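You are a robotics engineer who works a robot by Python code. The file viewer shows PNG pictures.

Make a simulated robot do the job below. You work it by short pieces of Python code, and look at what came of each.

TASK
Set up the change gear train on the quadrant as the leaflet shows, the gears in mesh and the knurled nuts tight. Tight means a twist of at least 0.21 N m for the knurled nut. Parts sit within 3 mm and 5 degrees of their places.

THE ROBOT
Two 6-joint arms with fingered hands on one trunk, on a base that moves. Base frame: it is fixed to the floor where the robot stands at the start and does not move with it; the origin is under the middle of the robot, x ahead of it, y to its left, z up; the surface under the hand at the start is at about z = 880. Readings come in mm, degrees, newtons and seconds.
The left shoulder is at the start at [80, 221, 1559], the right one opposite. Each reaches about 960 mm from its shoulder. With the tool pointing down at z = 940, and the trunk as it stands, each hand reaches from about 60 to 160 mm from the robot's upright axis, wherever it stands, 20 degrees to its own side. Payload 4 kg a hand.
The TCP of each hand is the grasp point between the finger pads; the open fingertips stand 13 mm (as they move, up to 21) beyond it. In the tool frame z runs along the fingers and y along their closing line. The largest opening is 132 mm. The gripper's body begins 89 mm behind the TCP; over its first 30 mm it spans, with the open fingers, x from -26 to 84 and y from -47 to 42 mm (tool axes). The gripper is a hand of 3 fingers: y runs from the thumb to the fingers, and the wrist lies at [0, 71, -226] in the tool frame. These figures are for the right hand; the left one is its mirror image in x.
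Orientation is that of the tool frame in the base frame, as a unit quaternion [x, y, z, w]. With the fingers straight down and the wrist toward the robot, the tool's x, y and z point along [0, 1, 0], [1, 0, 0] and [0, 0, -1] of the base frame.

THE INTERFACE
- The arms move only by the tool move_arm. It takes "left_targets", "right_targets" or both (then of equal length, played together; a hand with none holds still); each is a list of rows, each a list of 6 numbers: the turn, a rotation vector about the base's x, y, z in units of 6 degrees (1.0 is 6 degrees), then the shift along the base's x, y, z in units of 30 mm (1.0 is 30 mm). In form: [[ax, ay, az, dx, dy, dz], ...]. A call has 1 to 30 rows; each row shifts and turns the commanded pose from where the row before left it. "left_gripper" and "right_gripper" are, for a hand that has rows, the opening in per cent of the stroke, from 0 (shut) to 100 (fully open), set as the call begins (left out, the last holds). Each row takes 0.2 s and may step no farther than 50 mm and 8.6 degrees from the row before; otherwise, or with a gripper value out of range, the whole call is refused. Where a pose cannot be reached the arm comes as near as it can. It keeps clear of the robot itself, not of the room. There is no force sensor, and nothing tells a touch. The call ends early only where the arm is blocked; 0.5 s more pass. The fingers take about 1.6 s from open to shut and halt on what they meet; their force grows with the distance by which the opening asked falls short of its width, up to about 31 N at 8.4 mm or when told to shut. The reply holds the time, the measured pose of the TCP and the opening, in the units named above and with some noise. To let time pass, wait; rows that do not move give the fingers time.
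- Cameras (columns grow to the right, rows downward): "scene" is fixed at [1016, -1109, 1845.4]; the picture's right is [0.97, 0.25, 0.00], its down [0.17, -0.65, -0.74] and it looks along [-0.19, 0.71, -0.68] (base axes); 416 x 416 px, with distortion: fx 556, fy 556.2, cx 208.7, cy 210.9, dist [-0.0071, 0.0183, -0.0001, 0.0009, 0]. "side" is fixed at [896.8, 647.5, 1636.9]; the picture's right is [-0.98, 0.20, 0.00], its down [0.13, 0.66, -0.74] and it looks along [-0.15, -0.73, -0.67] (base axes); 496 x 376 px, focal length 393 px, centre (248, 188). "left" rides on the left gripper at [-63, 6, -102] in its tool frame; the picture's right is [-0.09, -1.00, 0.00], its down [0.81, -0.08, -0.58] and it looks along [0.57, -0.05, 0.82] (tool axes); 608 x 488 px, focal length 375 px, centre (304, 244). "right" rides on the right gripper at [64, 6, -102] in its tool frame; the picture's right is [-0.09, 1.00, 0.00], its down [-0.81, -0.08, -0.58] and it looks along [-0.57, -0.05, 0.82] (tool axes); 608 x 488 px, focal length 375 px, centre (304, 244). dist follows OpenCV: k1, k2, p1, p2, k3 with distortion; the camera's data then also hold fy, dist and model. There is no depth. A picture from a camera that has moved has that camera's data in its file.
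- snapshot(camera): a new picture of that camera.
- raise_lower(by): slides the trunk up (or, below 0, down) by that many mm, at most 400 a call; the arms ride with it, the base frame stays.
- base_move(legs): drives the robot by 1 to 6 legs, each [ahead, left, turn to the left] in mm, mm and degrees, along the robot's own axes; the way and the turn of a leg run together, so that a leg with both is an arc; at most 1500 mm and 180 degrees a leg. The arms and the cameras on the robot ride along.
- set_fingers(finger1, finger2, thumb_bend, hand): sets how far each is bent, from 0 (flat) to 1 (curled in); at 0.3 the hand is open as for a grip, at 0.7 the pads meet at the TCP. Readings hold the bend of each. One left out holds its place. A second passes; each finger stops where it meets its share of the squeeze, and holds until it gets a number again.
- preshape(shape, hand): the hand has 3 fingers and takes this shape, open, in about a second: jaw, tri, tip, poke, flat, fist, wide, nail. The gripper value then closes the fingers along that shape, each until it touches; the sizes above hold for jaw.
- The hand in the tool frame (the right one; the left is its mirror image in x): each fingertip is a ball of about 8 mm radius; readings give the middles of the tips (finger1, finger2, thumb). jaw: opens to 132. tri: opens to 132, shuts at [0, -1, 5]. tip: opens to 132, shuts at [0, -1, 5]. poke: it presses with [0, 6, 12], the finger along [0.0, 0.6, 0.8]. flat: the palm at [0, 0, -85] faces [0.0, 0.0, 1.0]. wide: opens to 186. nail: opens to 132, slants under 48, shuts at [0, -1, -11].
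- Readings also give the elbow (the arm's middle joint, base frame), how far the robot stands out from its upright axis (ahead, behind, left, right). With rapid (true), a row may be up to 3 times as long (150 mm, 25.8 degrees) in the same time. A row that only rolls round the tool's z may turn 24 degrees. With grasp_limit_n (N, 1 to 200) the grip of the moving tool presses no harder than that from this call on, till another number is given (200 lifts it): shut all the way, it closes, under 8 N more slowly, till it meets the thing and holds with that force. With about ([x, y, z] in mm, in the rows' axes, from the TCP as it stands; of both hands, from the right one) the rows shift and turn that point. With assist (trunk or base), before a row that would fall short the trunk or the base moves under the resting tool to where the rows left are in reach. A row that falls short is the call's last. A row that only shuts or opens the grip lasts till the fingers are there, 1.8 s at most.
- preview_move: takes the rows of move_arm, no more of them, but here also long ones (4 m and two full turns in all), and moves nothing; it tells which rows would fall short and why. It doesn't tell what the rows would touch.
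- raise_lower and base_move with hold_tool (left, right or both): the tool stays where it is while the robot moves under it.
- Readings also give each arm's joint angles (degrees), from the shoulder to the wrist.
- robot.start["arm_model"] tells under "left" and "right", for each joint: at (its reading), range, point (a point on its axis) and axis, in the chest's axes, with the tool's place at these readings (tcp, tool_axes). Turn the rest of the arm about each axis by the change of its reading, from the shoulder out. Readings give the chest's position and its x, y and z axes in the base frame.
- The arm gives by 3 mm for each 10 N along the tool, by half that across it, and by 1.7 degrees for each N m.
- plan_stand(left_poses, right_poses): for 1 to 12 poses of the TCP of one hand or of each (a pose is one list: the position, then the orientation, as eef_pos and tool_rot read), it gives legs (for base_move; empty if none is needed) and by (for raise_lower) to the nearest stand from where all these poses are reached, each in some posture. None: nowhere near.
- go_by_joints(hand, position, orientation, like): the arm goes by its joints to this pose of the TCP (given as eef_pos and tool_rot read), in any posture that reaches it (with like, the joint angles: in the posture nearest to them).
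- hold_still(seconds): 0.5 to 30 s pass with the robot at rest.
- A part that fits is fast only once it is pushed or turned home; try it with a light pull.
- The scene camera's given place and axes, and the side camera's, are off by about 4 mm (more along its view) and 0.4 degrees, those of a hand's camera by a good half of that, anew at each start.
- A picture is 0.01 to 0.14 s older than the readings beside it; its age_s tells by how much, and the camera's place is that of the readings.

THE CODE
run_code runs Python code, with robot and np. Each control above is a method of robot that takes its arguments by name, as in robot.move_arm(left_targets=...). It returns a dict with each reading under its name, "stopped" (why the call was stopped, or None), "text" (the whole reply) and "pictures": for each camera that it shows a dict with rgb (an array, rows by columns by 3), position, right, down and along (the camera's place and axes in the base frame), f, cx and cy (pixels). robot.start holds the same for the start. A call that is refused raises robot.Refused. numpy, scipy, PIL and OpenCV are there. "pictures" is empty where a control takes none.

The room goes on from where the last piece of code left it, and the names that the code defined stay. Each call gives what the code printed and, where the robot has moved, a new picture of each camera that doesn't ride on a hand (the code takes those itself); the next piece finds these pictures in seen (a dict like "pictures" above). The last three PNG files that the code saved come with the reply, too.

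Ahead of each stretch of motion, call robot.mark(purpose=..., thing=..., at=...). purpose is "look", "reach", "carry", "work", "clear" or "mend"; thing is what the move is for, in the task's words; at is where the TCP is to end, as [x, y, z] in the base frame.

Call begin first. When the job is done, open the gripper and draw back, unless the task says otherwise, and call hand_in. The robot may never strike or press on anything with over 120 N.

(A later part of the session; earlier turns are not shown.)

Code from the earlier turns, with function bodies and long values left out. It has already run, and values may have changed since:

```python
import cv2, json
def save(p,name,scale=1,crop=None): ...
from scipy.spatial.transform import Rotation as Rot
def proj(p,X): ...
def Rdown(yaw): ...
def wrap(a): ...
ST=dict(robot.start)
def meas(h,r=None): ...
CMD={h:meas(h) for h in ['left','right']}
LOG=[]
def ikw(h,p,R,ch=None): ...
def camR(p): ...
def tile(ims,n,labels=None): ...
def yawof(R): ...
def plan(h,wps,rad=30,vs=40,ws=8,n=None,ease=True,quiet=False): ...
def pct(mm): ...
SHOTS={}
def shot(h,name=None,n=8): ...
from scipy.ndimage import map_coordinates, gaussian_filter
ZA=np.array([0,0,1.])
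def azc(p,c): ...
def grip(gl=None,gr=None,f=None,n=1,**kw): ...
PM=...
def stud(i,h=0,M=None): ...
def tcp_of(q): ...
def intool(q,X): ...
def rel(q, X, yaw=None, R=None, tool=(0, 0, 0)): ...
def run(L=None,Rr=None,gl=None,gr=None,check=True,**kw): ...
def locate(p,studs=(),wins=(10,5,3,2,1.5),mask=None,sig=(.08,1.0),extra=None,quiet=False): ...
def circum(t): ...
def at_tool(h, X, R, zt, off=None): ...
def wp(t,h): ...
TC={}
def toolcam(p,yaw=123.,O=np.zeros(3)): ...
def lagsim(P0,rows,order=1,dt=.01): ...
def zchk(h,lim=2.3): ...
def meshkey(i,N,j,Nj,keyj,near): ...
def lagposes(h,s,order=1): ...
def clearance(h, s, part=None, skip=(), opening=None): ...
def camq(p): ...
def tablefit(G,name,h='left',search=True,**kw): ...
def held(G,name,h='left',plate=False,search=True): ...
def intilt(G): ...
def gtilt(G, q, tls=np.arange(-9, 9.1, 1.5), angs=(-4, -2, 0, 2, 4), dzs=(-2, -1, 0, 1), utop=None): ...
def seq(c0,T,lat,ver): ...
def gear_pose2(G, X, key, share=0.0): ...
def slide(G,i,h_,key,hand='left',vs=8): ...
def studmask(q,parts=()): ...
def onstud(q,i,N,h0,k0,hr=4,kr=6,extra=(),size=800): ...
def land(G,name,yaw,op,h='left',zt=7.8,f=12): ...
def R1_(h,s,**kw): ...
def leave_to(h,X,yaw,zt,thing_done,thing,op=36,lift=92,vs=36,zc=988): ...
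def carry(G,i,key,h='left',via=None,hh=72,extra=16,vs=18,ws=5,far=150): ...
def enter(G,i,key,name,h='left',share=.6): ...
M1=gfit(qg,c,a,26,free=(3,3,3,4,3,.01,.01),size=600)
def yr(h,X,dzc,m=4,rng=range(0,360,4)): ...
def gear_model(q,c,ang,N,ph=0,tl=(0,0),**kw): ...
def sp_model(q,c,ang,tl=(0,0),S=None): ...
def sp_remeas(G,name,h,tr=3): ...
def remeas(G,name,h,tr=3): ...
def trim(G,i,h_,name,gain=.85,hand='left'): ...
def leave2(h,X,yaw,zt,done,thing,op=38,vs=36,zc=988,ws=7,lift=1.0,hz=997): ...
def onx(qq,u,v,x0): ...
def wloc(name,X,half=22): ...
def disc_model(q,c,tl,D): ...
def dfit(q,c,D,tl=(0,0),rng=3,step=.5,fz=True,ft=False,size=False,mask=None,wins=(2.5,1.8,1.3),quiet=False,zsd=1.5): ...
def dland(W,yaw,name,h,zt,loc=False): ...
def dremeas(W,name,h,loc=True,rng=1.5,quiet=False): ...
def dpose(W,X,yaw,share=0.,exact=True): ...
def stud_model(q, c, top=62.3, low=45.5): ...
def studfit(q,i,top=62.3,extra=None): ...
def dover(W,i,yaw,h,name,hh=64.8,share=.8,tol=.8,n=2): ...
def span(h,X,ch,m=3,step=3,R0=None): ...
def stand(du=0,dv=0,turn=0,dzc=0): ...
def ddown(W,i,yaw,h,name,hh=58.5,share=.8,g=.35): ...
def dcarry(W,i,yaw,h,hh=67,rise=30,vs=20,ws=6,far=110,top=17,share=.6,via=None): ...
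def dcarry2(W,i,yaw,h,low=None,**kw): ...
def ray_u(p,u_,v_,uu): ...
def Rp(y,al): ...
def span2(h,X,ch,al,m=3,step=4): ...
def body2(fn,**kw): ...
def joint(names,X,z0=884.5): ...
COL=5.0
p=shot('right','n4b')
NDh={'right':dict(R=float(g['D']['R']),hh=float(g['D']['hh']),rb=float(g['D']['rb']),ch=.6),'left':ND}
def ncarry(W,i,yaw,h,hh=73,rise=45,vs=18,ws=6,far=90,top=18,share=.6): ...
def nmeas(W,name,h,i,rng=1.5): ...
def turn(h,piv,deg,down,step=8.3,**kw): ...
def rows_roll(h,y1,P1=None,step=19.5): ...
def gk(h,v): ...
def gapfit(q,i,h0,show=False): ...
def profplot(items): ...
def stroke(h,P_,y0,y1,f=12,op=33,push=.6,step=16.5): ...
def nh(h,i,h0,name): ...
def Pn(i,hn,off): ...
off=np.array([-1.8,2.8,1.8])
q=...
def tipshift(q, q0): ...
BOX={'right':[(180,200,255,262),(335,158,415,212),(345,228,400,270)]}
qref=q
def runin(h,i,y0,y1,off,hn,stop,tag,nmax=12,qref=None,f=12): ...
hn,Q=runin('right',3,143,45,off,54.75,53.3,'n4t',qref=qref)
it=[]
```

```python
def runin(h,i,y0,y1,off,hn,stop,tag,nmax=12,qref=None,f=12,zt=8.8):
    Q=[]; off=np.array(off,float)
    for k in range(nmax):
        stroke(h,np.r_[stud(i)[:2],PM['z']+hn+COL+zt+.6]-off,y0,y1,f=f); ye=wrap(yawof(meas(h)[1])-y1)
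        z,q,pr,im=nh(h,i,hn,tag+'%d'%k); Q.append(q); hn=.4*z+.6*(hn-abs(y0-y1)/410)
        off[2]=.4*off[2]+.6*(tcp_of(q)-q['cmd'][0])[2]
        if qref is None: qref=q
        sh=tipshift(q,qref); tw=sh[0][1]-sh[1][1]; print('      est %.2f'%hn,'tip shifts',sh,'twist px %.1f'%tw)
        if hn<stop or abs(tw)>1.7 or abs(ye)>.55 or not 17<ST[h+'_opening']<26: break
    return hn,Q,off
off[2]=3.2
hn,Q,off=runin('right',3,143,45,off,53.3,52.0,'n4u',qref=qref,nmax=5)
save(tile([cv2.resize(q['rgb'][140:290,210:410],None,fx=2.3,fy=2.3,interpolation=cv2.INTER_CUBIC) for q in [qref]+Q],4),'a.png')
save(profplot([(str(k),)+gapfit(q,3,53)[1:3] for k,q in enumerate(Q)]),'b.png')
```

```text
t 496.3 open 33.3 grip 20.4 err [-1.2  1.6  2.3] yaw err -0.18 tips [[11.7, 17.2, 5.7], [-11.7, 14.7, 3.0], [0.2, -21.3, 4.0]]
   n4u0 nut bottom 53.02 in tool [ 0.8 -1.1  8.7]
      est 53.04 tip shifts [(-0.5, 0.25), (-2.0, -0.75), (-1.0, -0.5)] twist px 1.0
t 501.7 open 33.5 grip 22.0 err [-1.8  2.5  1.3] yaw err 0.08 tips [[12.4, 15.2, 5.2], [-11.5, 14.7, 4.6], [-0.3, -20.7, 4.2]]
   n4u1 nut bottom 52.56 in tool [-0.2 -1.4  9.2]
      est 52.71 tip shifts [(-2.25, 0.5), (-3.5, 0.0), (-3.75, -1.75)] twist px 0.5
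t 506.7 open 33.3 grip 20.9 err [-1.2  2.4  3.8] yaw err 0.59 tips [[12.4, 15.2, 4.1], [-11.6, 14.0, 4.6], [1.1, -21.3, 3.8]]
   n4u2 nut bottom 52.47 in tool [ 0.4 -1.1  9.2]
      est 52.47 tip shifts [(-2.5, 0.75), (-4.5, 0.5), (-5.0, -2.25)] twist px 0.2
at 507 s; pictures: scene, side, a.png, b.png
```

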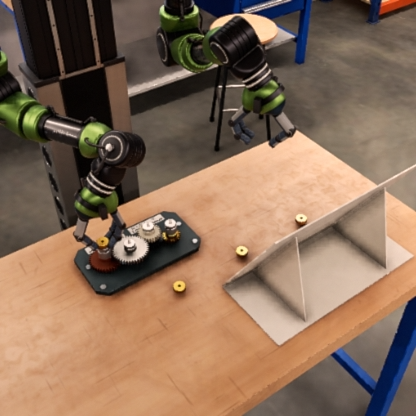

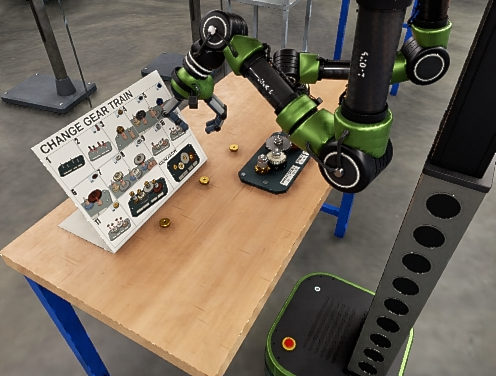

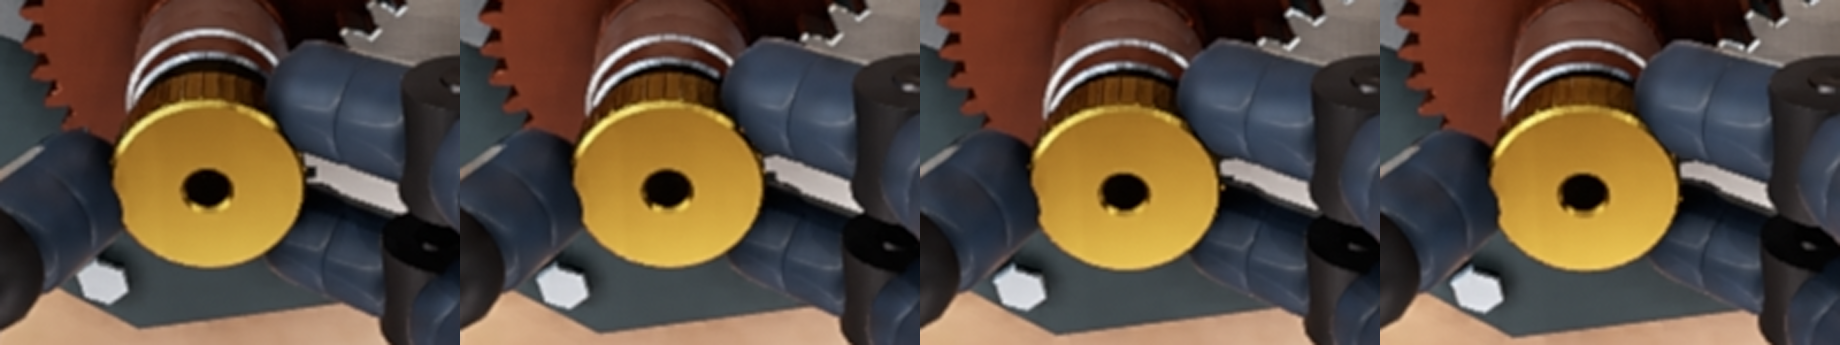

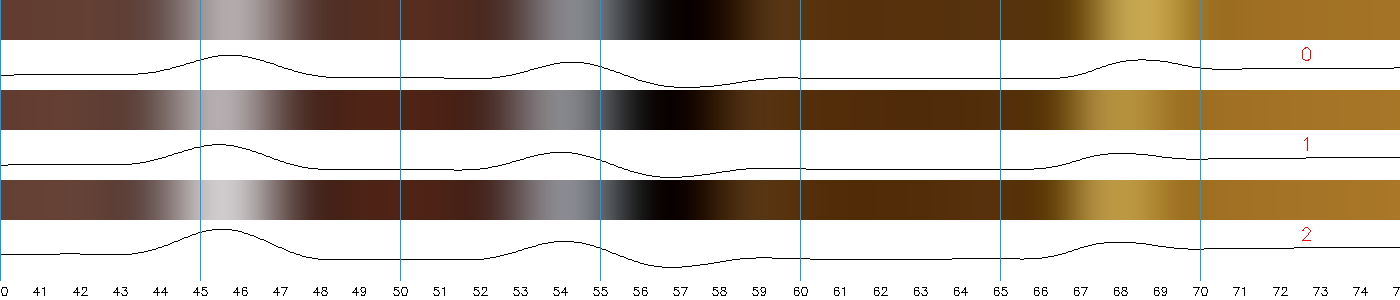

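```python
def camyaw(q):
    h=q['hand']; R=camR(q)@TC[h].T; return np.degrees(Rot.from_matrix(R@q['cmd'][1].T).as_rotvec())
def knurl(q,i,hn,half=55):
    a=azc(q,stud(i,hn)); A=np.arange(a-half,a+half,.25); zs=hn+COL+np.arange(2,8.1,.5)
    X=stud(i,0)+14*np.stack([np.cos(np.radians(A)),np.sin(np.radians(A)),0*A],1)[None]+zs[:,None,None]*ZA
    u=proj(q,X.reshape(-1,3)); g=map_coordinates(q['rgb'].astype(float).mean(2),[u[:,1],u[:,0]],order=3,mode='nearest').reshape(len(zs),-1).mean(0)
    return A,g-gaussian_filter(g,24)
for n_ in ['n4s%d'%k for k in range(5)]+['n4t%d'%k for k in range(7)]+['n4u%d'%k for k in range(3)]:
    qq=locate(SHOTS[n_],quiet=True); A,g=knurl(qq,3,gapfit(qq,3,54)[0],35)
    Ns=np.arange(24,64); F=np.array([np.sum(g*np.hanning(len(g))*np.exp(-1j*np.radians(A)*n)) for n in Ns]); k=np.argmax(abs(F))
    print(n_,np.round(camyaw(qq),2),'knurl N',Ns[k],'amp %.0f'%abs(F[k]))
```

```text
n4s0 [-0.6   0.29 -0.09] knurl N 33 amp 196
n4s1 [-0.27  0.16  0.03] knurl N 32 amp 294
n4s2 [-0.45  0.24 -0.07] knurl N 32 amp 295
n4s3 [-0.44  0.13  0.03] knurl N 34 amp 551
n4s4 [-0.52  0.21  0.13] knurl N 35 amp 452
n4t0 [-0.58  0.38  0.29] knurl N 33 amp 465
n4t1 [-0.42  0.33  0.15] knurl N 33 amp 355
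n4t2 [-0.64  0.31 -0.1 ] knurl N 34 amp 389
n4t3 [-0.44  0.13  0.03] knurl N 33 amp 434
n4t4 [-0.47  0.17 -0.08] knurl N 34 amp 422
n4t5 [-0.8   0.23  0.08] knurl N 33 amp 440
n4t6 [-0.4   0.21  0.24] knurl N 34 amp 503
n4u0 [-0.49  0.24  0.  ] knurl N 34 amp 400
n4u1 [-0.55  0.2   0.21] knurl N 33 amp 478
n4u2 [-0.35  0.38  0.6 ] knurl N 31 amp 184
at 507 s; pictures: none, as the robot has not moved
```

```python
def kphase(q,i,hn,N=33.5):
    A,g=knurl(q,i,hn,35); return np.degrees(np.angle(np.sum(g*np.hanning(len(g))*np.exp(-1j*np.radians(A-A.mean())*N)))),A.mean()
def tighten(h,i,y0,y1,off,hn,tag,f=20,zt=8.8):
    P_=np.r_[stud(i)[:2],PM['z']+hn+COL+zt]-off
    R1_(h,[CMD[h]]+rows_roll(h,y0,P_,step=20),rapid=True,verbose=False,**gk(h,pct(33)))
    q0=locate(shot(h,tag+'0',n=4),quiet=True)
    R1_(h,[CMD[h]]+rows_roll(h,y1,P_,step=8),grasp_limit_n=f,verbose=False,**gk(h,0))
    q1=locate(shot(h,tag+'1',n=6),quiet=True); z=gapfit(q1,i,hn)[0]
    print('open: wind-up',np.round(camyaw(q0),2),'| gripped and turned:',np.round(camyaw(q1),2),'reading %.2f'%wrap(yawof(meas(h)[1])-y1),'opening',ST[h+'_opening'],'nut bottom %.2f'%z,'in tool',np.round(intool(q1,stud(i,z+COL)),1),ST[h+'_fingertips'])
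    return q0,q1
qa,qb=tighten('right',3,85,45,off,52.4,'n4v')
save(tile([cv2.resize(q['rgb'][140:290,210:410],None,fx=3,fy=3,interpolation=cv2.INTER_CUBIC) for q in (Q[-1],qa,qb)],3),'a.png')
def kplot(qs,i,hn):
    im=np.full((120*len(qs),1500,3),255,np.uint8); a0=azc(qs[0],stud(i,hn))
    for k,q in enumerate(qs):
        A,g=knurl(q,i,hn,45); P=np.c_[750+wrap(A-a0)*8,k*120+60-np.clip(g*5,-58,58)].astype(np.int32); cv2.polylines(im,[P],False,(0,0,0))
    for a in range(-90,91,10): cv2.line(im,(750+a*8,0),(750+a*8,im.shape[0]),(200,220,255),1)
    return im
save(kplot([Q[-1],qa,qb],3,52.4),'b.png')
```

```text
open: wind-up [-0.19 -0.15  0.08] | gripped and turned: [0.03 0.13 0.86] reading 0.69 opening 20.4 nut bottom 52.51 in tool [-1.8  0.5  8.6] [[12.0, 12.2, 4.2], [-11.4, 15.3, 4.9], [0.3, -20.5, 3.0]]
at 512 s; pictures: scene, side, a.png, b.png
```

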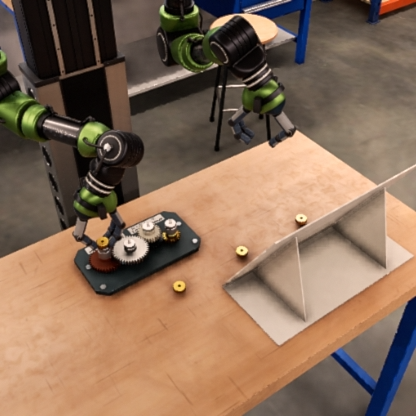

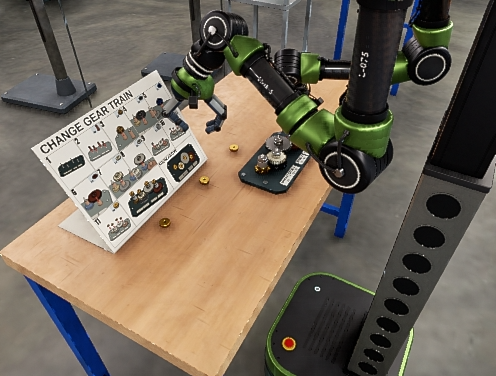

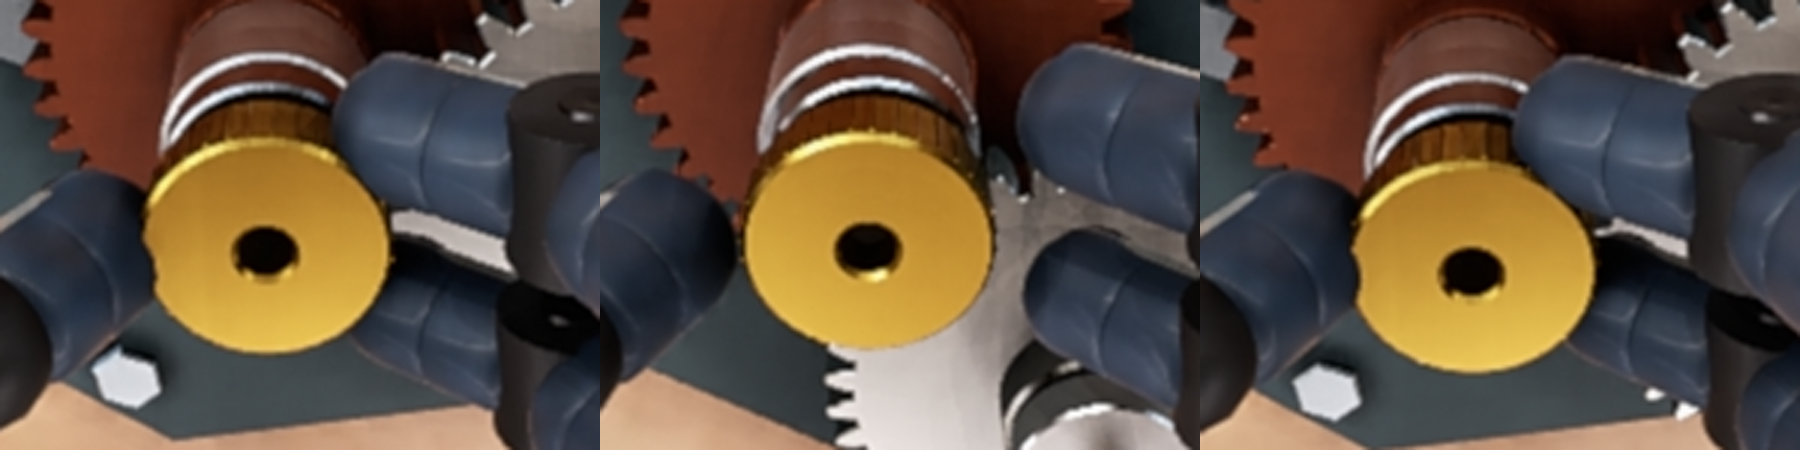

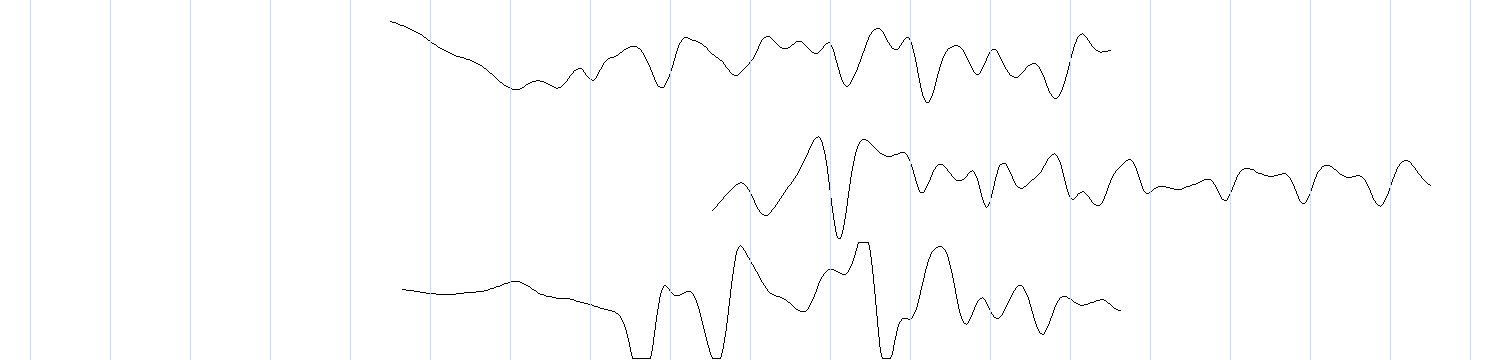

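```python
def yrange(h,i,lo,hi,m=2.5,zs=(66,72)):
    ok=[y for y in range(lo,hi) if min(ikw(h,stud(i,z),Rdown(y))[1] for z in zs)>m]; return ok[0],ok[-1],len(ok)
print(yrange('right',2,30,163),yrange('left',0,95,230),yrange('left',1,90,230),yrange('right',1,40,175))
def nleave(h,X,yaw,done,thing,off,op=42,zt=56,hz=1008,vs=30):
    P1=at_tool(h,X,Rdown(yaw),zt,off=np.array(off))
    robot.mark(purpose='clear',thing=done,at=[float(x) for x in CMD[h][0]+[0,0,50]])
    R1_(h,[CMD[h]],**gk(h,pct(38)))
    robot.mark(purpose='reach',thing=thing,at=[float(x) for x in P1[0]])
    s=plan(h,[(np.r_[CMD[h][0][:2],hz],CMD[h][1]),(np.r_[P1[0][:2],hz-8],P1[1]),P1],rad=[18,40],vs=vs,ws=8)
    assert clearance(h,s)>5
    R1_(h,s,**gk(h,pct(op)))
X=np.array([745.7,-355.7,885.])
nleave('right',X,128,'first knurled nut','second knurled nut',[-1.8,2.8,3.2],zt=52)
p=shot('right','n3a'); M1=dfit(locate(p),X,NDh['right'],rng=4,step=1,fz=False); save(M1['im'],'a.png'); save(p,'b.png',1.5)
```

```text
(51, 154, 104) (108, 213, 106) (100, 206, 107) (63, 166, 104)
t=513.1 right pos [ 560.4 -330.4  962. ] err [-2.98  2.27  4.21] roterr [-0.06  0.15  0.33] open 40.5
right rows 16 min margin 0.0 max joint step 6.9
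right clearance {'tips': np.float64(3.6)}
Traceback (most recent call last):
  File "code245", line 13, in <module>
    nleave('right',X,128,'first knurled nut','second knurled nut',[-1.8,2.8,3.2],zt=52)
    ~~~~~~^^^^^^^^^^^^^^^^^^^^^^^^^^^^^^^^^^^^^^^^^^^^^^^^^^^^^^^^^^^^^^^^^^^^^^^^^^^^^
  File "code245", line 10, in nleave
    assert clearance(h,s)>5
           ^^^^^^^^^^^^^^^^
AssertionError
at 513 s; pictures: scene, side
```

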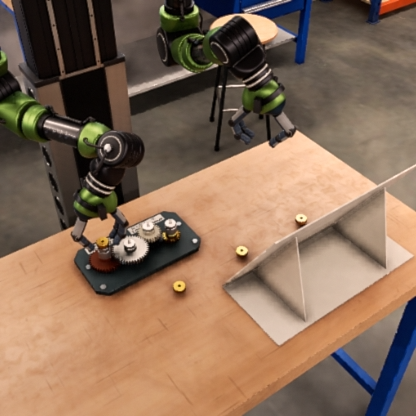

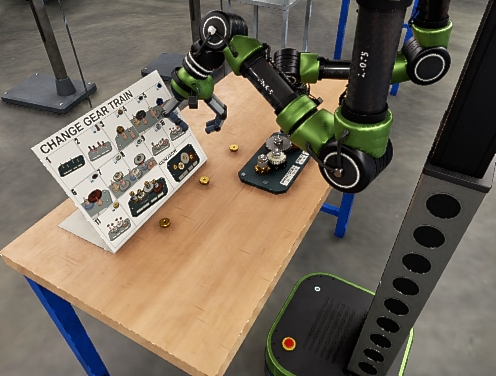

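```python
def resync(h,name=None):
    q=locate(shot(h,name,n=4),quiet=True); d=tcp_of(q)-q['cmd'][0]; CMD[h]=(CMD[h][0]+d,CMD[h][1]); print('resync',np.round(d,1)); return q
q=resync('right','n4w'); print('nut after release',round(gapfit(q,3,52.5)[0],2))
def nleave(h,X,yaw,thing,op=42,zt=52,hz=1008,vs=30,dy=22):
    P1=at_tool(h,X,Rdown(yaw),zt,off=np.zeros(3))
    robot.mark(purpose='reach',thing=thing,at=[float(x) for x in P1[0]])
    s=plan(h,[(np.r_[CMD[h][0][:2],hz],Rdown(yawof(CMD[h][1])+dy)),(np.r_[P1[0][:2],hz-8],P1[1]),P1],rad=[18,40],vs=vs,ws=8)
    assert clearance(h,s)>4
    R1_(h,s,**gk(h,pct(op)))
nleave('right',X,128,'second knurled nut')
p=shot('right','n3a'); M1=dfit(locate(p),X,NDh['right'],rng=4,step=1,fz=False); save(M1['im'],'a.png'); save(p,'b.png',1.5)
```

```text
resync [-1.9  2.8  3.5]
nut after release 52.68
right rows 15 min margin 5.5 max joint step 7.1
right clearance {'tips': np.float64(7.2)}
t=516.6 right pos [ 745.  -357.7  936.6] err [-1.14  0.19 -0.4 ] roterr [-0.18 -0.18  0.07] open 44.1
locate [0. 0. 0. 0. 0. 0.] inliers 0 of 0 rms nan sd [1. 1. 1.] tcp-cmd [-0.39 -0.35  0.42]
disc c [ 745.96 -356.71  885.  ] tilt [0. 0.]  frac 0.88 rms 0.29 in tool [-1.11  1.08 52.42]
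at 517 s; pictures: scene, side, a.png, b.png
```

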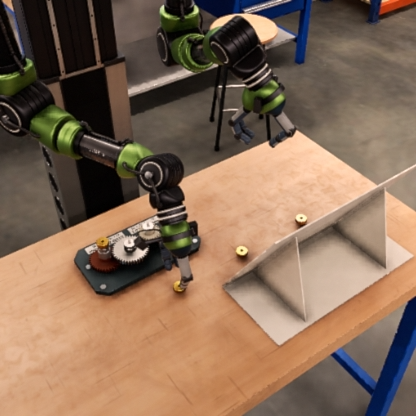

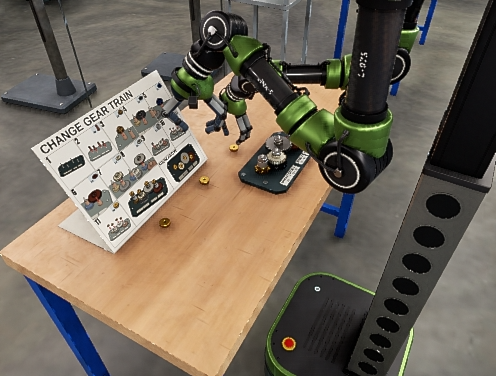

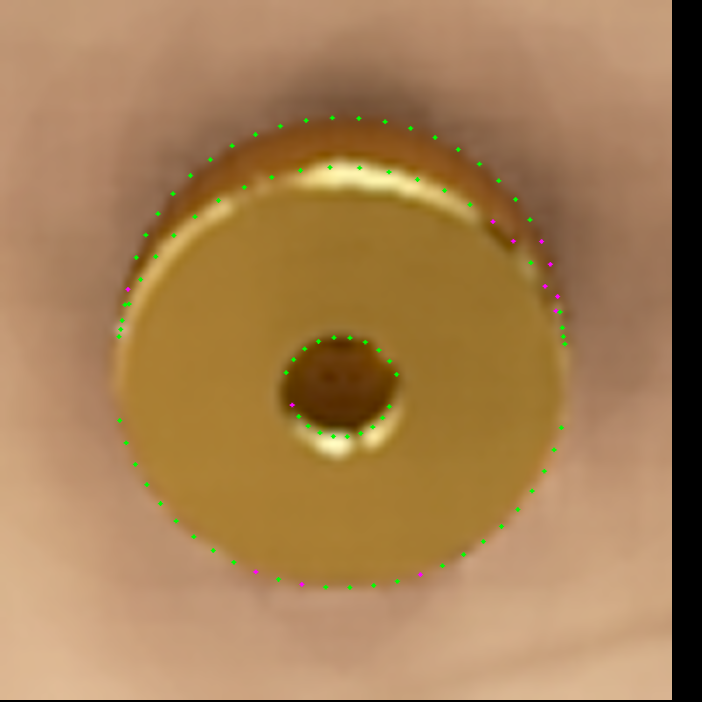

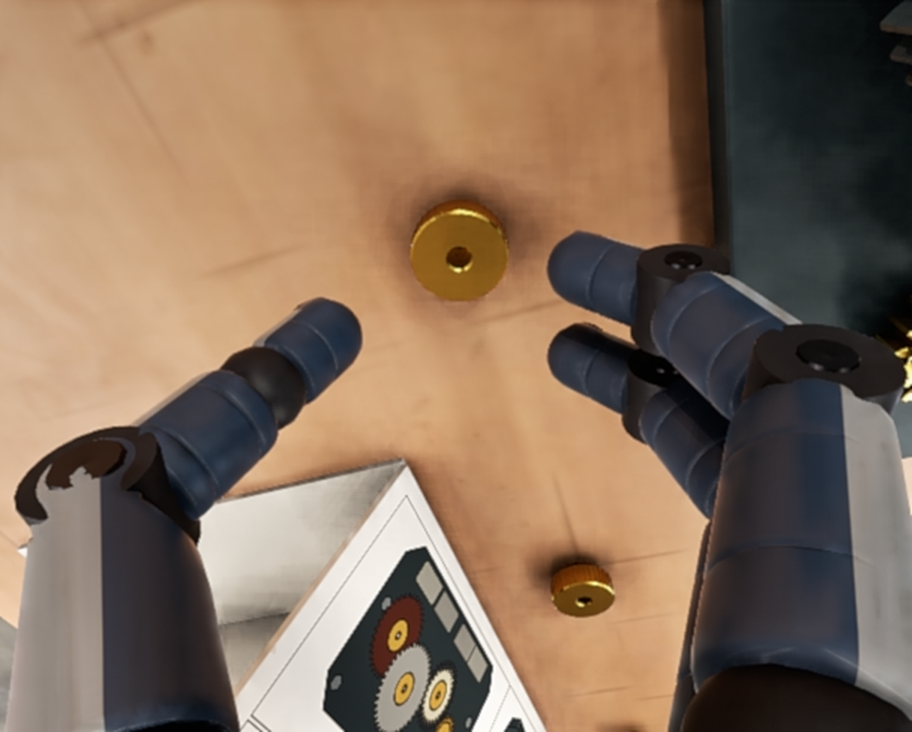

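```python
def npick(W,yaw,h,tag,zt=10.6,gx=None):
    gx={'right':.2,'left':-1.4}[h] if gx is None else gx
    P2=rel(W['q'],W['c'],yaw,tool=(gx,1.5,zt)); R1_(h,seq(CMD[h],P2,[.6,1,1,1,1],[.25,.6,.83,.95,1]))
    p=shot(h,tag+'b'); W2=dfit(camq(p),W['c'],NDh[h],rng=3,wins=(1.8,1.3,1.1),zsd=2); t=intool(W2['q'],W2['c'])
    if not(t[2]<12.3 and abs(t[1]-1.5)<2.8 and abs(t[0]-gx)<2.6): print('not closed'); return W2,False
    grip(f=12,**gk(h,0)); print(circum(ST[h+'_fingertips']),ST[h+'_opening'])
    W3=dremeas(W2,tag+'c',h,loc=False); print(intilt(W3)); return W3,19<ST[h+'_opening']<24.5 and W3['inf']['frac']>.5
M3,ok=npick(M1,128,'right','n3'); save(M3['im'],'c.png')
if ok:
    robot.mark(purpose='carry',thing='second knurled nut onto stud 2',at=[float(v) for v in stud(2,72)])
    s=ncarry(M3,2,151,'right',hh=72,top=20); run(None,s)
    M4=nmeas(M3,'n3d','right',2); save(M4['im'],'a.png'); save(M4['q'],'b.png',1.5)
```

```text
t=517.9 right pos [ 746.9 -356.1  894.6] err [-0.53  1.31 -0.58] roterr [-0.18 -0.18  0.07] open 44.1
disc c [ 745.22 -355.46  885.26] tilt [0. 0.]  frac 0.81 rms 0.30 in tool [0.4  1.18 9.86]
t=519.6 right pos [ 746.6 -356.1  894.5] err [-0.83  1.31 -0.68] roterr [-0.07 -0.15  0.07] open 21.1
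right tips [[12.0, 19.5, 4.8], [-12.6, 18.5, 4.9], [0.3, -17.0, 3.1]] [0.64, 0.64, 0.64]
[ 0.3  3.7 11.7] 21.1
disc c [ 744.83 -354.17  884.75] tilt [-1.07 -2.18]  frac 0.69 rms 0.25 in tool [-0.25  2.32 10.37]
finger side z 11.10 thumb side z 9.57 x-tilt 1.1
right rows 15 min margin 7.6 max joint step 4.4
right clearance {'tips': np.float64(14.1), 'part': np.float64(10.4)}
t=523.1 right pos [ 619.1 -309.2  974.9] err [ 1.22 -1.34 -2.08] roterr [-0.11 -0.27  0.07] open 21.1
n3d: nut bottom h 66.99 off [ 2.34 -2.11] tilt [-1.4 -1.4] frac 0.71 | in tool [0.47 2.21 9.32] | tcp h 81.25 tcp-cmd [ 1.19 -0.16 -1.12] open 21.1
at 523 s; pictures: scene, side, c.png, a.png, b.png
```

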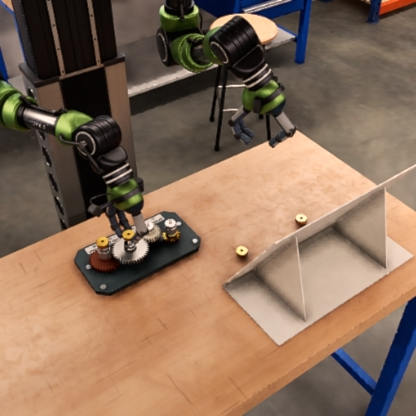

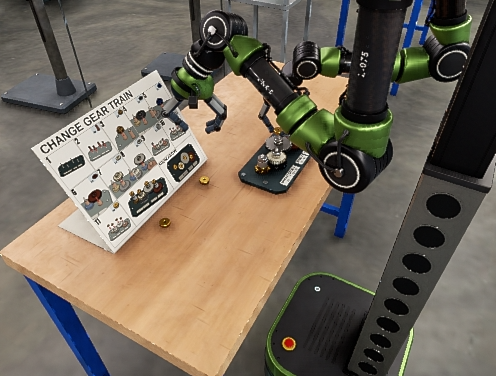

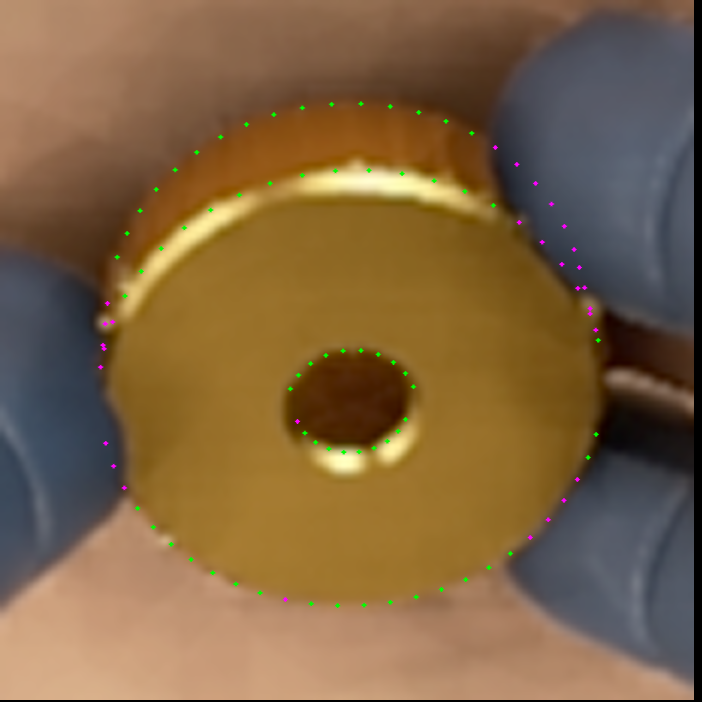

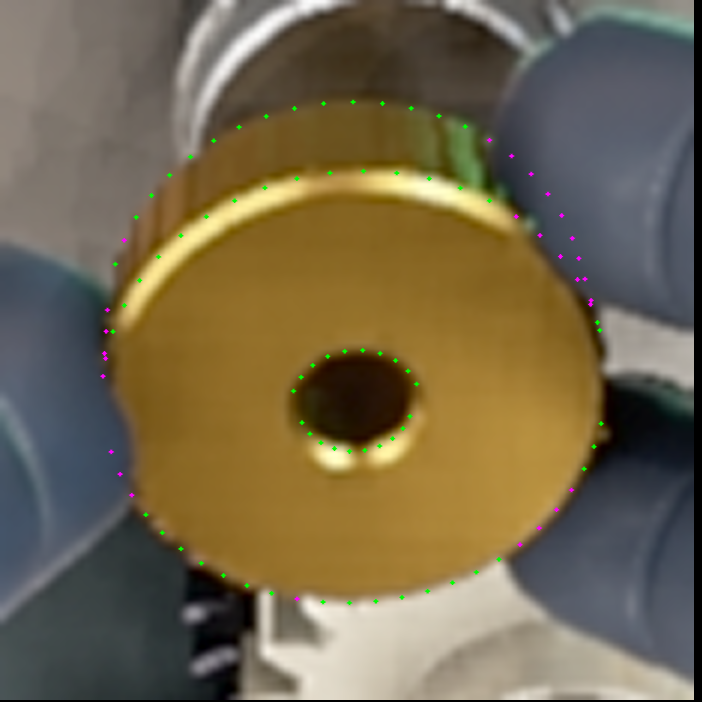

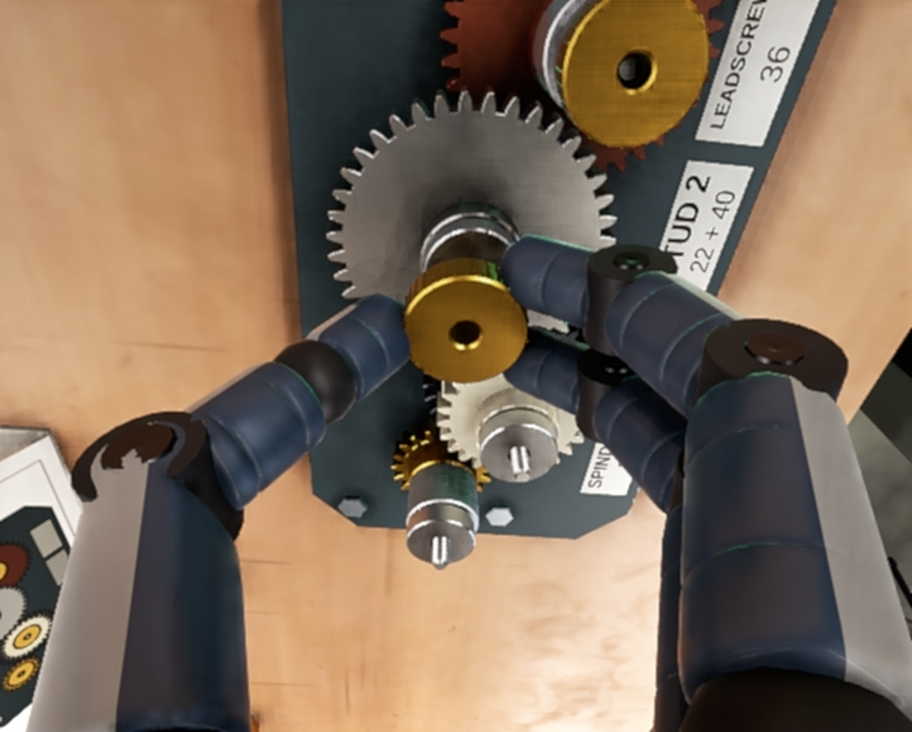

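```python
def nenter(W,i,yaw,h,tag,share=.7):
    e=W['c']-stud(i,COL)
    for k in range(3):
        if np.hypot(*e[:2])<1.0 or (k>0 and np.hypot(*e[:2])<1.15): break
        hh=max(min(e[2]-1,64.8),64.2); T=dpose(W,stud(i,hh+COL)+e*[.28,.28,0],yaw,share); R1_(h,seq(CMD[h],T,[.7,1],[.4,1]) if k==0 else [T]); W=nmeas(W,tag+'e%d'%k,h,i); e=W['c']-stud(i,COL)
    if np.hypot(*e[:2])>=1.15: print('not entered'); return W,False
    T=dpose(W,stud(i,57.0+COL)+e*[.4,.4,0],yaw,share); n=max(4,int((e[2]-57)/2)); R1_(h,seq(CMD[h],T,[.7]+[1]*(n-1),np.linspace(0,1,n+1)[1:]))
    W=nmeas(W,tag+'f',h,i); return W,W['c'][2]-PM['z']-COL<58.8
M5,ok=nenter(M4,2,151,'right','n3'); save(M5['im'],'a.png')
```

```text
t=523.9 right pos [ 615.  -306.9  973.4] err [-1.28 -0.4  -1.35] roterr [-0.36 -0.24  0.09] open 21.1
n3e0: nut bottom h 65.06 off [-0.48 -0.56] tilt [-0.7 -0.5] frac 0.69 | in tool [1.06 2.32 9.45] | tcp h 79.41 tcp-cmd [ 0.44  0.33 -0.74] open 21.1
t=525.1 right pos [ 616.2 -306.1  966.4] err [-0.33  0.1  -0.31] roterr [-0.38 -0.3   0.19] open 21.1
n3f: nut bottom h 57.54 off [0.01 0.18] tilt [-0.5 -0.6] frac 0.67 | in tool [1.06 2.09 9.56] | tcp h 72.02 tcp-cmd [ 0.45  0.85 -0.09] open 21.1
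at 525 s; pictures: scene, side, a.png
```

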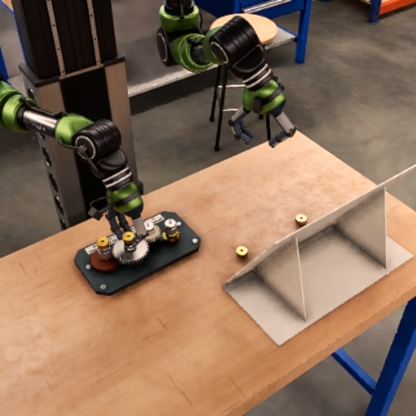

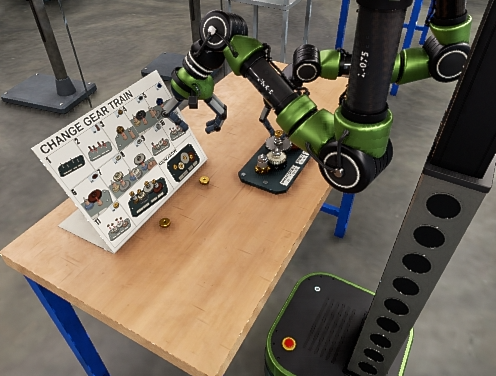

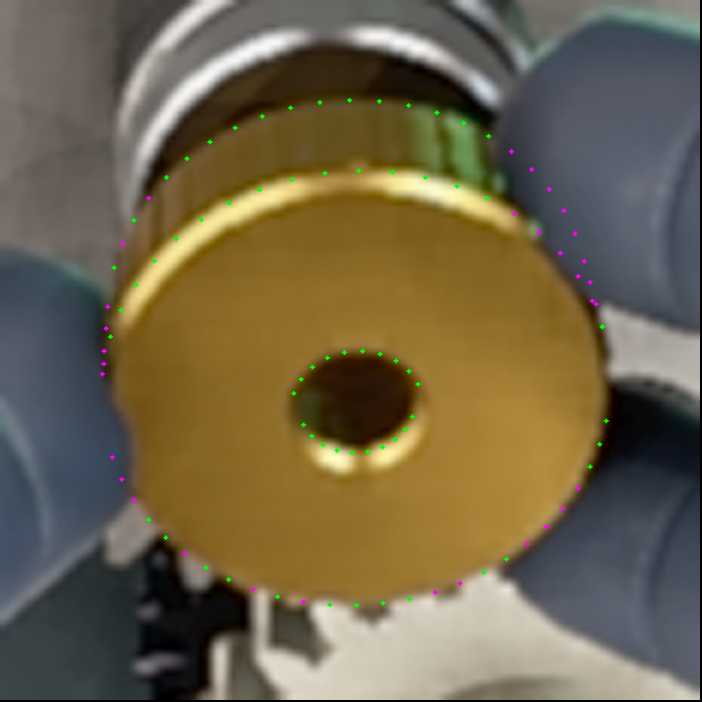

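```python
def runin(h,i,y0,y1,off,hn,tag,nmax=20,f=12,zt=8.8,base=None,op=33):
    Q=[]; off=np.array(off,float); Z=[]; Wn=[] if base is None else list(base)
    for k in range(nmax):
        P_=np.r_[stud(i)[:2],PM['z']+hn+COL+zt+.6]-off
        R1_(h,[CMD[h]]+rows_roll(h,y0,P_,step=20.5),rapid=True,verbose=False,**gk(h,pct(op))); o=ST[h+'_opening']
        R1_(h,[CMD[h]]+rows_roll(h,y1,P_-[0,0,.6],step=17),rapid=True,grasp_limit_n=f,verbose=False,**gk(h,0))
        q=locate(shot(h,tag+'%d'%k,n=4),quiet=True); z=gapfit(q,i,hn)[0]; t=intool(q,stud(i,z+COL)); Q.append(q); Z.append(z)
        hn=.4*z+.6*(hn-abs(y0-y1)/410); d=tcp_of(q)-q['cmd'][0]; off[2]=.4*off[2]+.6*d[2]; w=camyaw(q)[2]; b=np.median(Wn) if Wn else w
        print('%2d t %.0f open %.1f grip %.1f nut %.2f est %.2f wind-up %.2f (base %.2f) in tool'%(k,ST['time_s'],o,ST[h+'_opening'],z,hn,w,b),np.round(t,1),'tcp-cmd',np.round(d,1))
        if (w-b>.38 and hn<53.3) or hn<52.2 or not 17<ST[h+'_opening']<26 or abs(t[0])>3.5 or abs(t[1])>4: break
        if k>=4 and Z[-5]-Z[-1]<.25: print('no advance'); break
        Wn.append(w)
    return hn,Q,off,Wn
robot.mark(purpose='work',thing='second knurled nut',at=[float(v) for v in stud(2,67)])
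q=M5['q']; piv=M5['c']-(tcp_of(q)-q['cmd'][0]); turn('right',piv,-98,3.0)
z,q,pr,im=nh('right',2,56.4,'n3g'); print(np.round(tcp_of(q)-q['cmd'][0],1),camyaw(q))
if 55<z<57.3:
    hn,Q,off,Wn=runin('right',2,152,53,[.4,.9,-.2],z,'n3s',nmax=20)
    save(profplot([(str(k),)+gapfit(q,2,54.5)[1:3] for k,q in list(enumerate(Q))[-7:]]),'a.png'); save(Q[-1],'b.png',1.5)
```

```text
t=528.1 right pos [ 613.  -308.5  963.6] err [-0.25 -0.04 -0.11] roterr [-0.61 -0.03 -0.09] open 20.4
   n3g nut bottom 56.79 in tool [1.  1.2 8.4]
[0.9 1.5 1. ] [-0.45  0.18  0.01]
 0 t 534 open 34.1 grip 21.9 nut 56.00 est 56.33 wind-up -0.09 (base -0.09) in tool [0.2 0.3 9.5] tcp-cmd [ 0.4  0.6 -0.3]
 1 t 539 open 33.5 grip 22.0 nut 55.40 est 55.81 wind-up 0.17 (base -0.09) in tool [-0.7 -1.4 10.4] tcp-cmd [0.7 2.4 0.4]
 2 t 544 open 32.6 grip 21.0 nut 55.31 est 55.47 wind-up 0.17 (base 0.04) in tool [-0.3 -1.3  9.5] tcp-cmd [0.9 2.1 0.3]
 3 t 549 open 32.3 grip 20.2 nut 55.32 est 55.26 wind-up 0.00 (base 0.17) in tool [ 0.1 -0.3  8.2] tcp-cmd [ 0.7  1.  -0.5]
 4 t 555 open 33.2 grip 20.3 nut 54.98 est 55.00 wind-up 0.29 (base 0.08) in tool [ 0.  -0.3  9. ] tcp-cmd [ 0.6  1.1 -0.2]
 5 t 560 open 33.5 grip 20.5 nut 54.33 est 54.59 wind-up -0.06 (base 0.17) in tool [-1.  -0.5  9.7] tcp-cmd [-0.1  1.9  0. ]
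 6 t 566 open 33.3 grip 20.8 nut 54.41 est 54.37 wind-up 0.13 (base 0.08) in tool [-0.6 -1.4  8.8] tcp-cmd [ 0.7  2.4 -0.2]
 7 t 571 open 33.7 grip 20.5 nut 54.47 est 54.27 wind-up 0.28 (base 0.13) in tool [-0.1  0.1  7.5] tcp-cmd [ 0.3  0.8 -1.4]
 8 t 576 open 33.5 grip 20.7 nut 54.12 est 54.06 wind-up 0.19 (base 0.15) in tool [-0.2  0.1  9.6] tcp-cmd [ 0.2  1.  -0.2]
 9 t 582 open 33.9 grip 20.5 nut 53.93 est 53.87 wind-up 0.06 (base 0.17) in tool [ 0.4 -0.5  9.4] tcp-cmd [ 1.1  1.1 -0.1]
10 t 587 open 33.3 grip 19.6 nut 53.52 est 53.58 wind-up 0.12 (base 0.15) in tool [0.2 0.8 8.4] tcp-cmd [ 0.1  0.1 -0.9]
11 t 593 open 32.2 grip 20.8 nut 53.29 est 53.32 wind-up 0.14 (base 0.13) in tool [ 0.4 -0.3  9.3] tcp-cmd [ 0.9  1.  -0.5]
12 t 598 open 35.1 grip 22.5 nut 52.87 est 53.00 wind-up 0.13 (base 0.14) in tool [-0.5 -1.   9.3] tcp-cmd [ 0.6  1.9 -0.5]
13 t 603 open 32.5 grip 21.8 nut 52.52 est 52.66 wind-up 0.44 (base 0.13) in tool [-0.3  0.3  8.2] tcp-cmd [-0.   0.9 -1.6]
14 t 608 open 33.6 grip 20.7 nut 52.18 est 52.32 wind-up 0.25 (base 0.14) in tool [-0.1 -0.8  8.5] tcp-cmd [ 0.8  1.6 -1.9]
15 t 614 open 34.1 grip 21.2 nut 52.35 est 52.19 wind-up 0.42 (base 0.14) in tool [-5.6  0.7  8.6] tcp-cmd [-4.5  3.7 -1.7]
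at 614 s; pictures: scene, side, a.png, b.png
```

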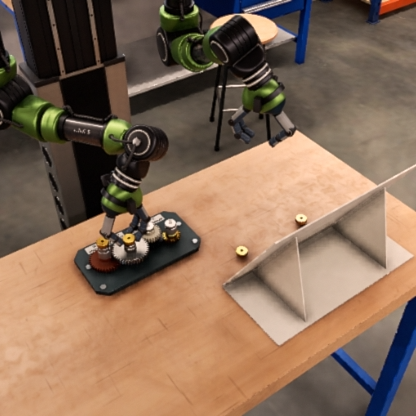

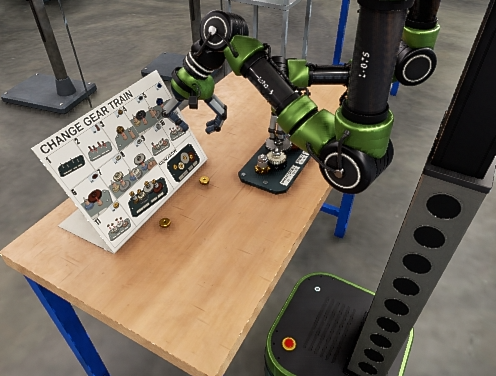

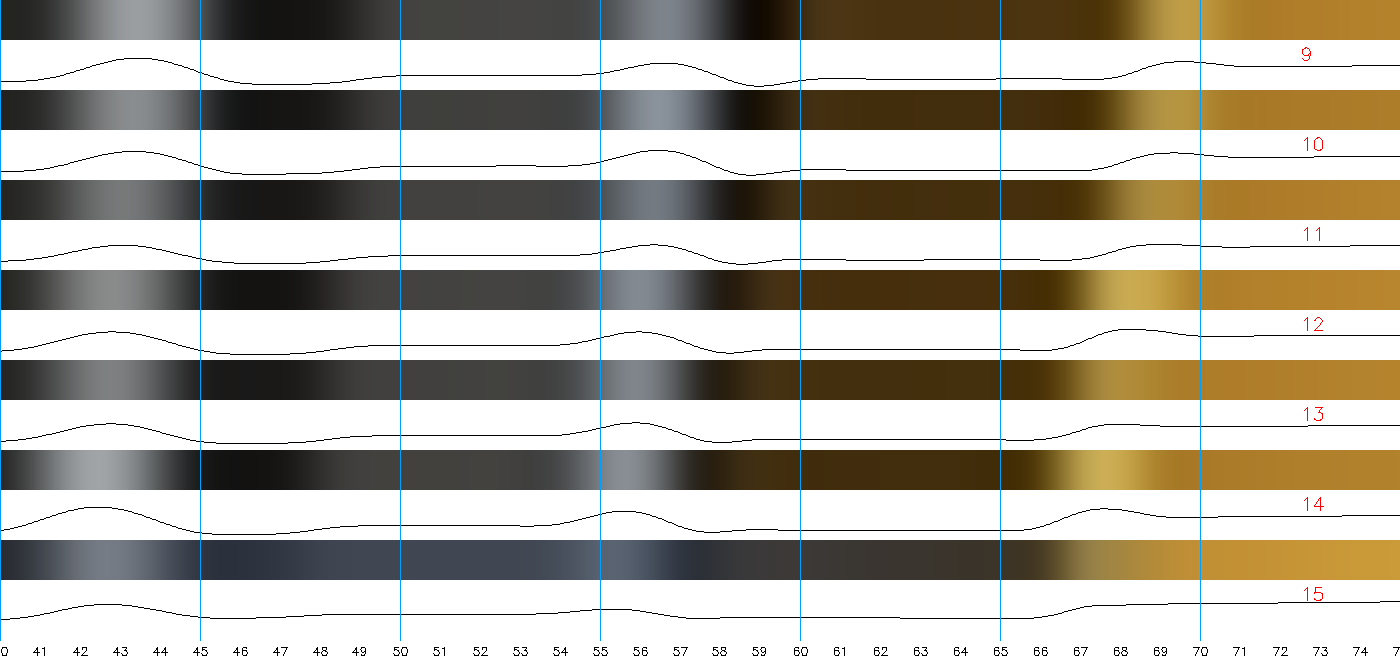

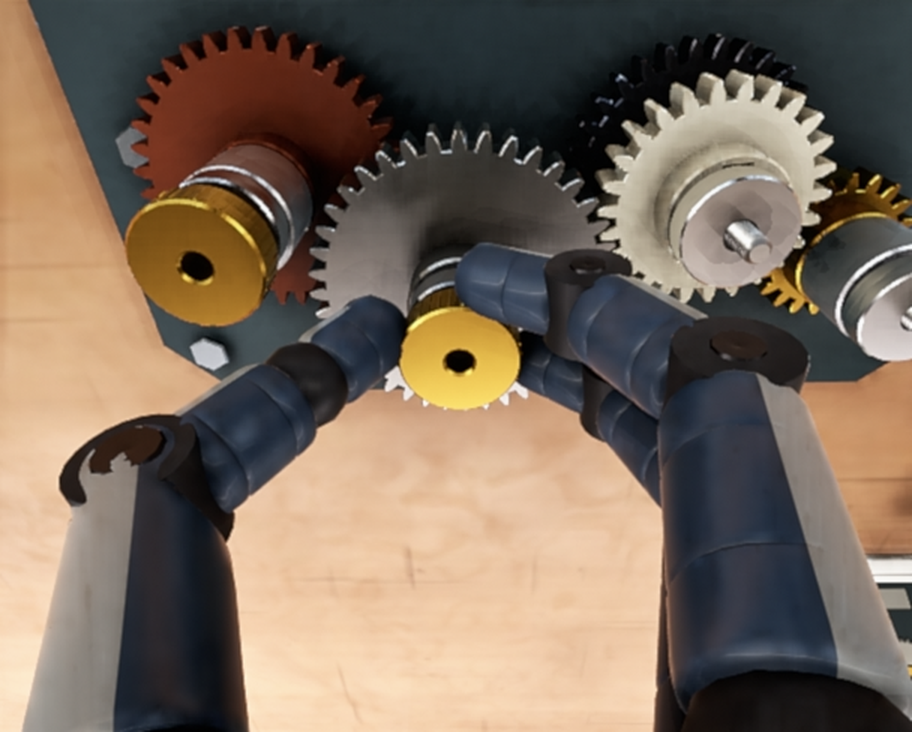

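```python
qa,qb=tighten('right',2,92,57,np.array([.4,1.0,-1.4]),52.3,'n3v',f=22)
save(tile([cv2.resize(q['rgb'][140:290,210:410],None,fx=3,fy=3,interpolation=cv2.INTER_CUBIC) for q in (Q[-1],qa,qb)],3),'a.png')
save(kplot([Q[-2],qa,qb],2,52.3),'b.png')
```

```text
open: wind-up [-0.38  0.3   0.19] | gripped and turned: [-0.1   0.43  0.64] reading 0.73 opening 23.2 nut bottom 51.95 in tool [-0.3  0.5  8.9] [[11.7, 15.3, 4.4], [-11.5, 14.8, 5.1], [0.3, -20.1, 0.9]]
at 618 s; pictures: scene, side, a.png, b.png
```

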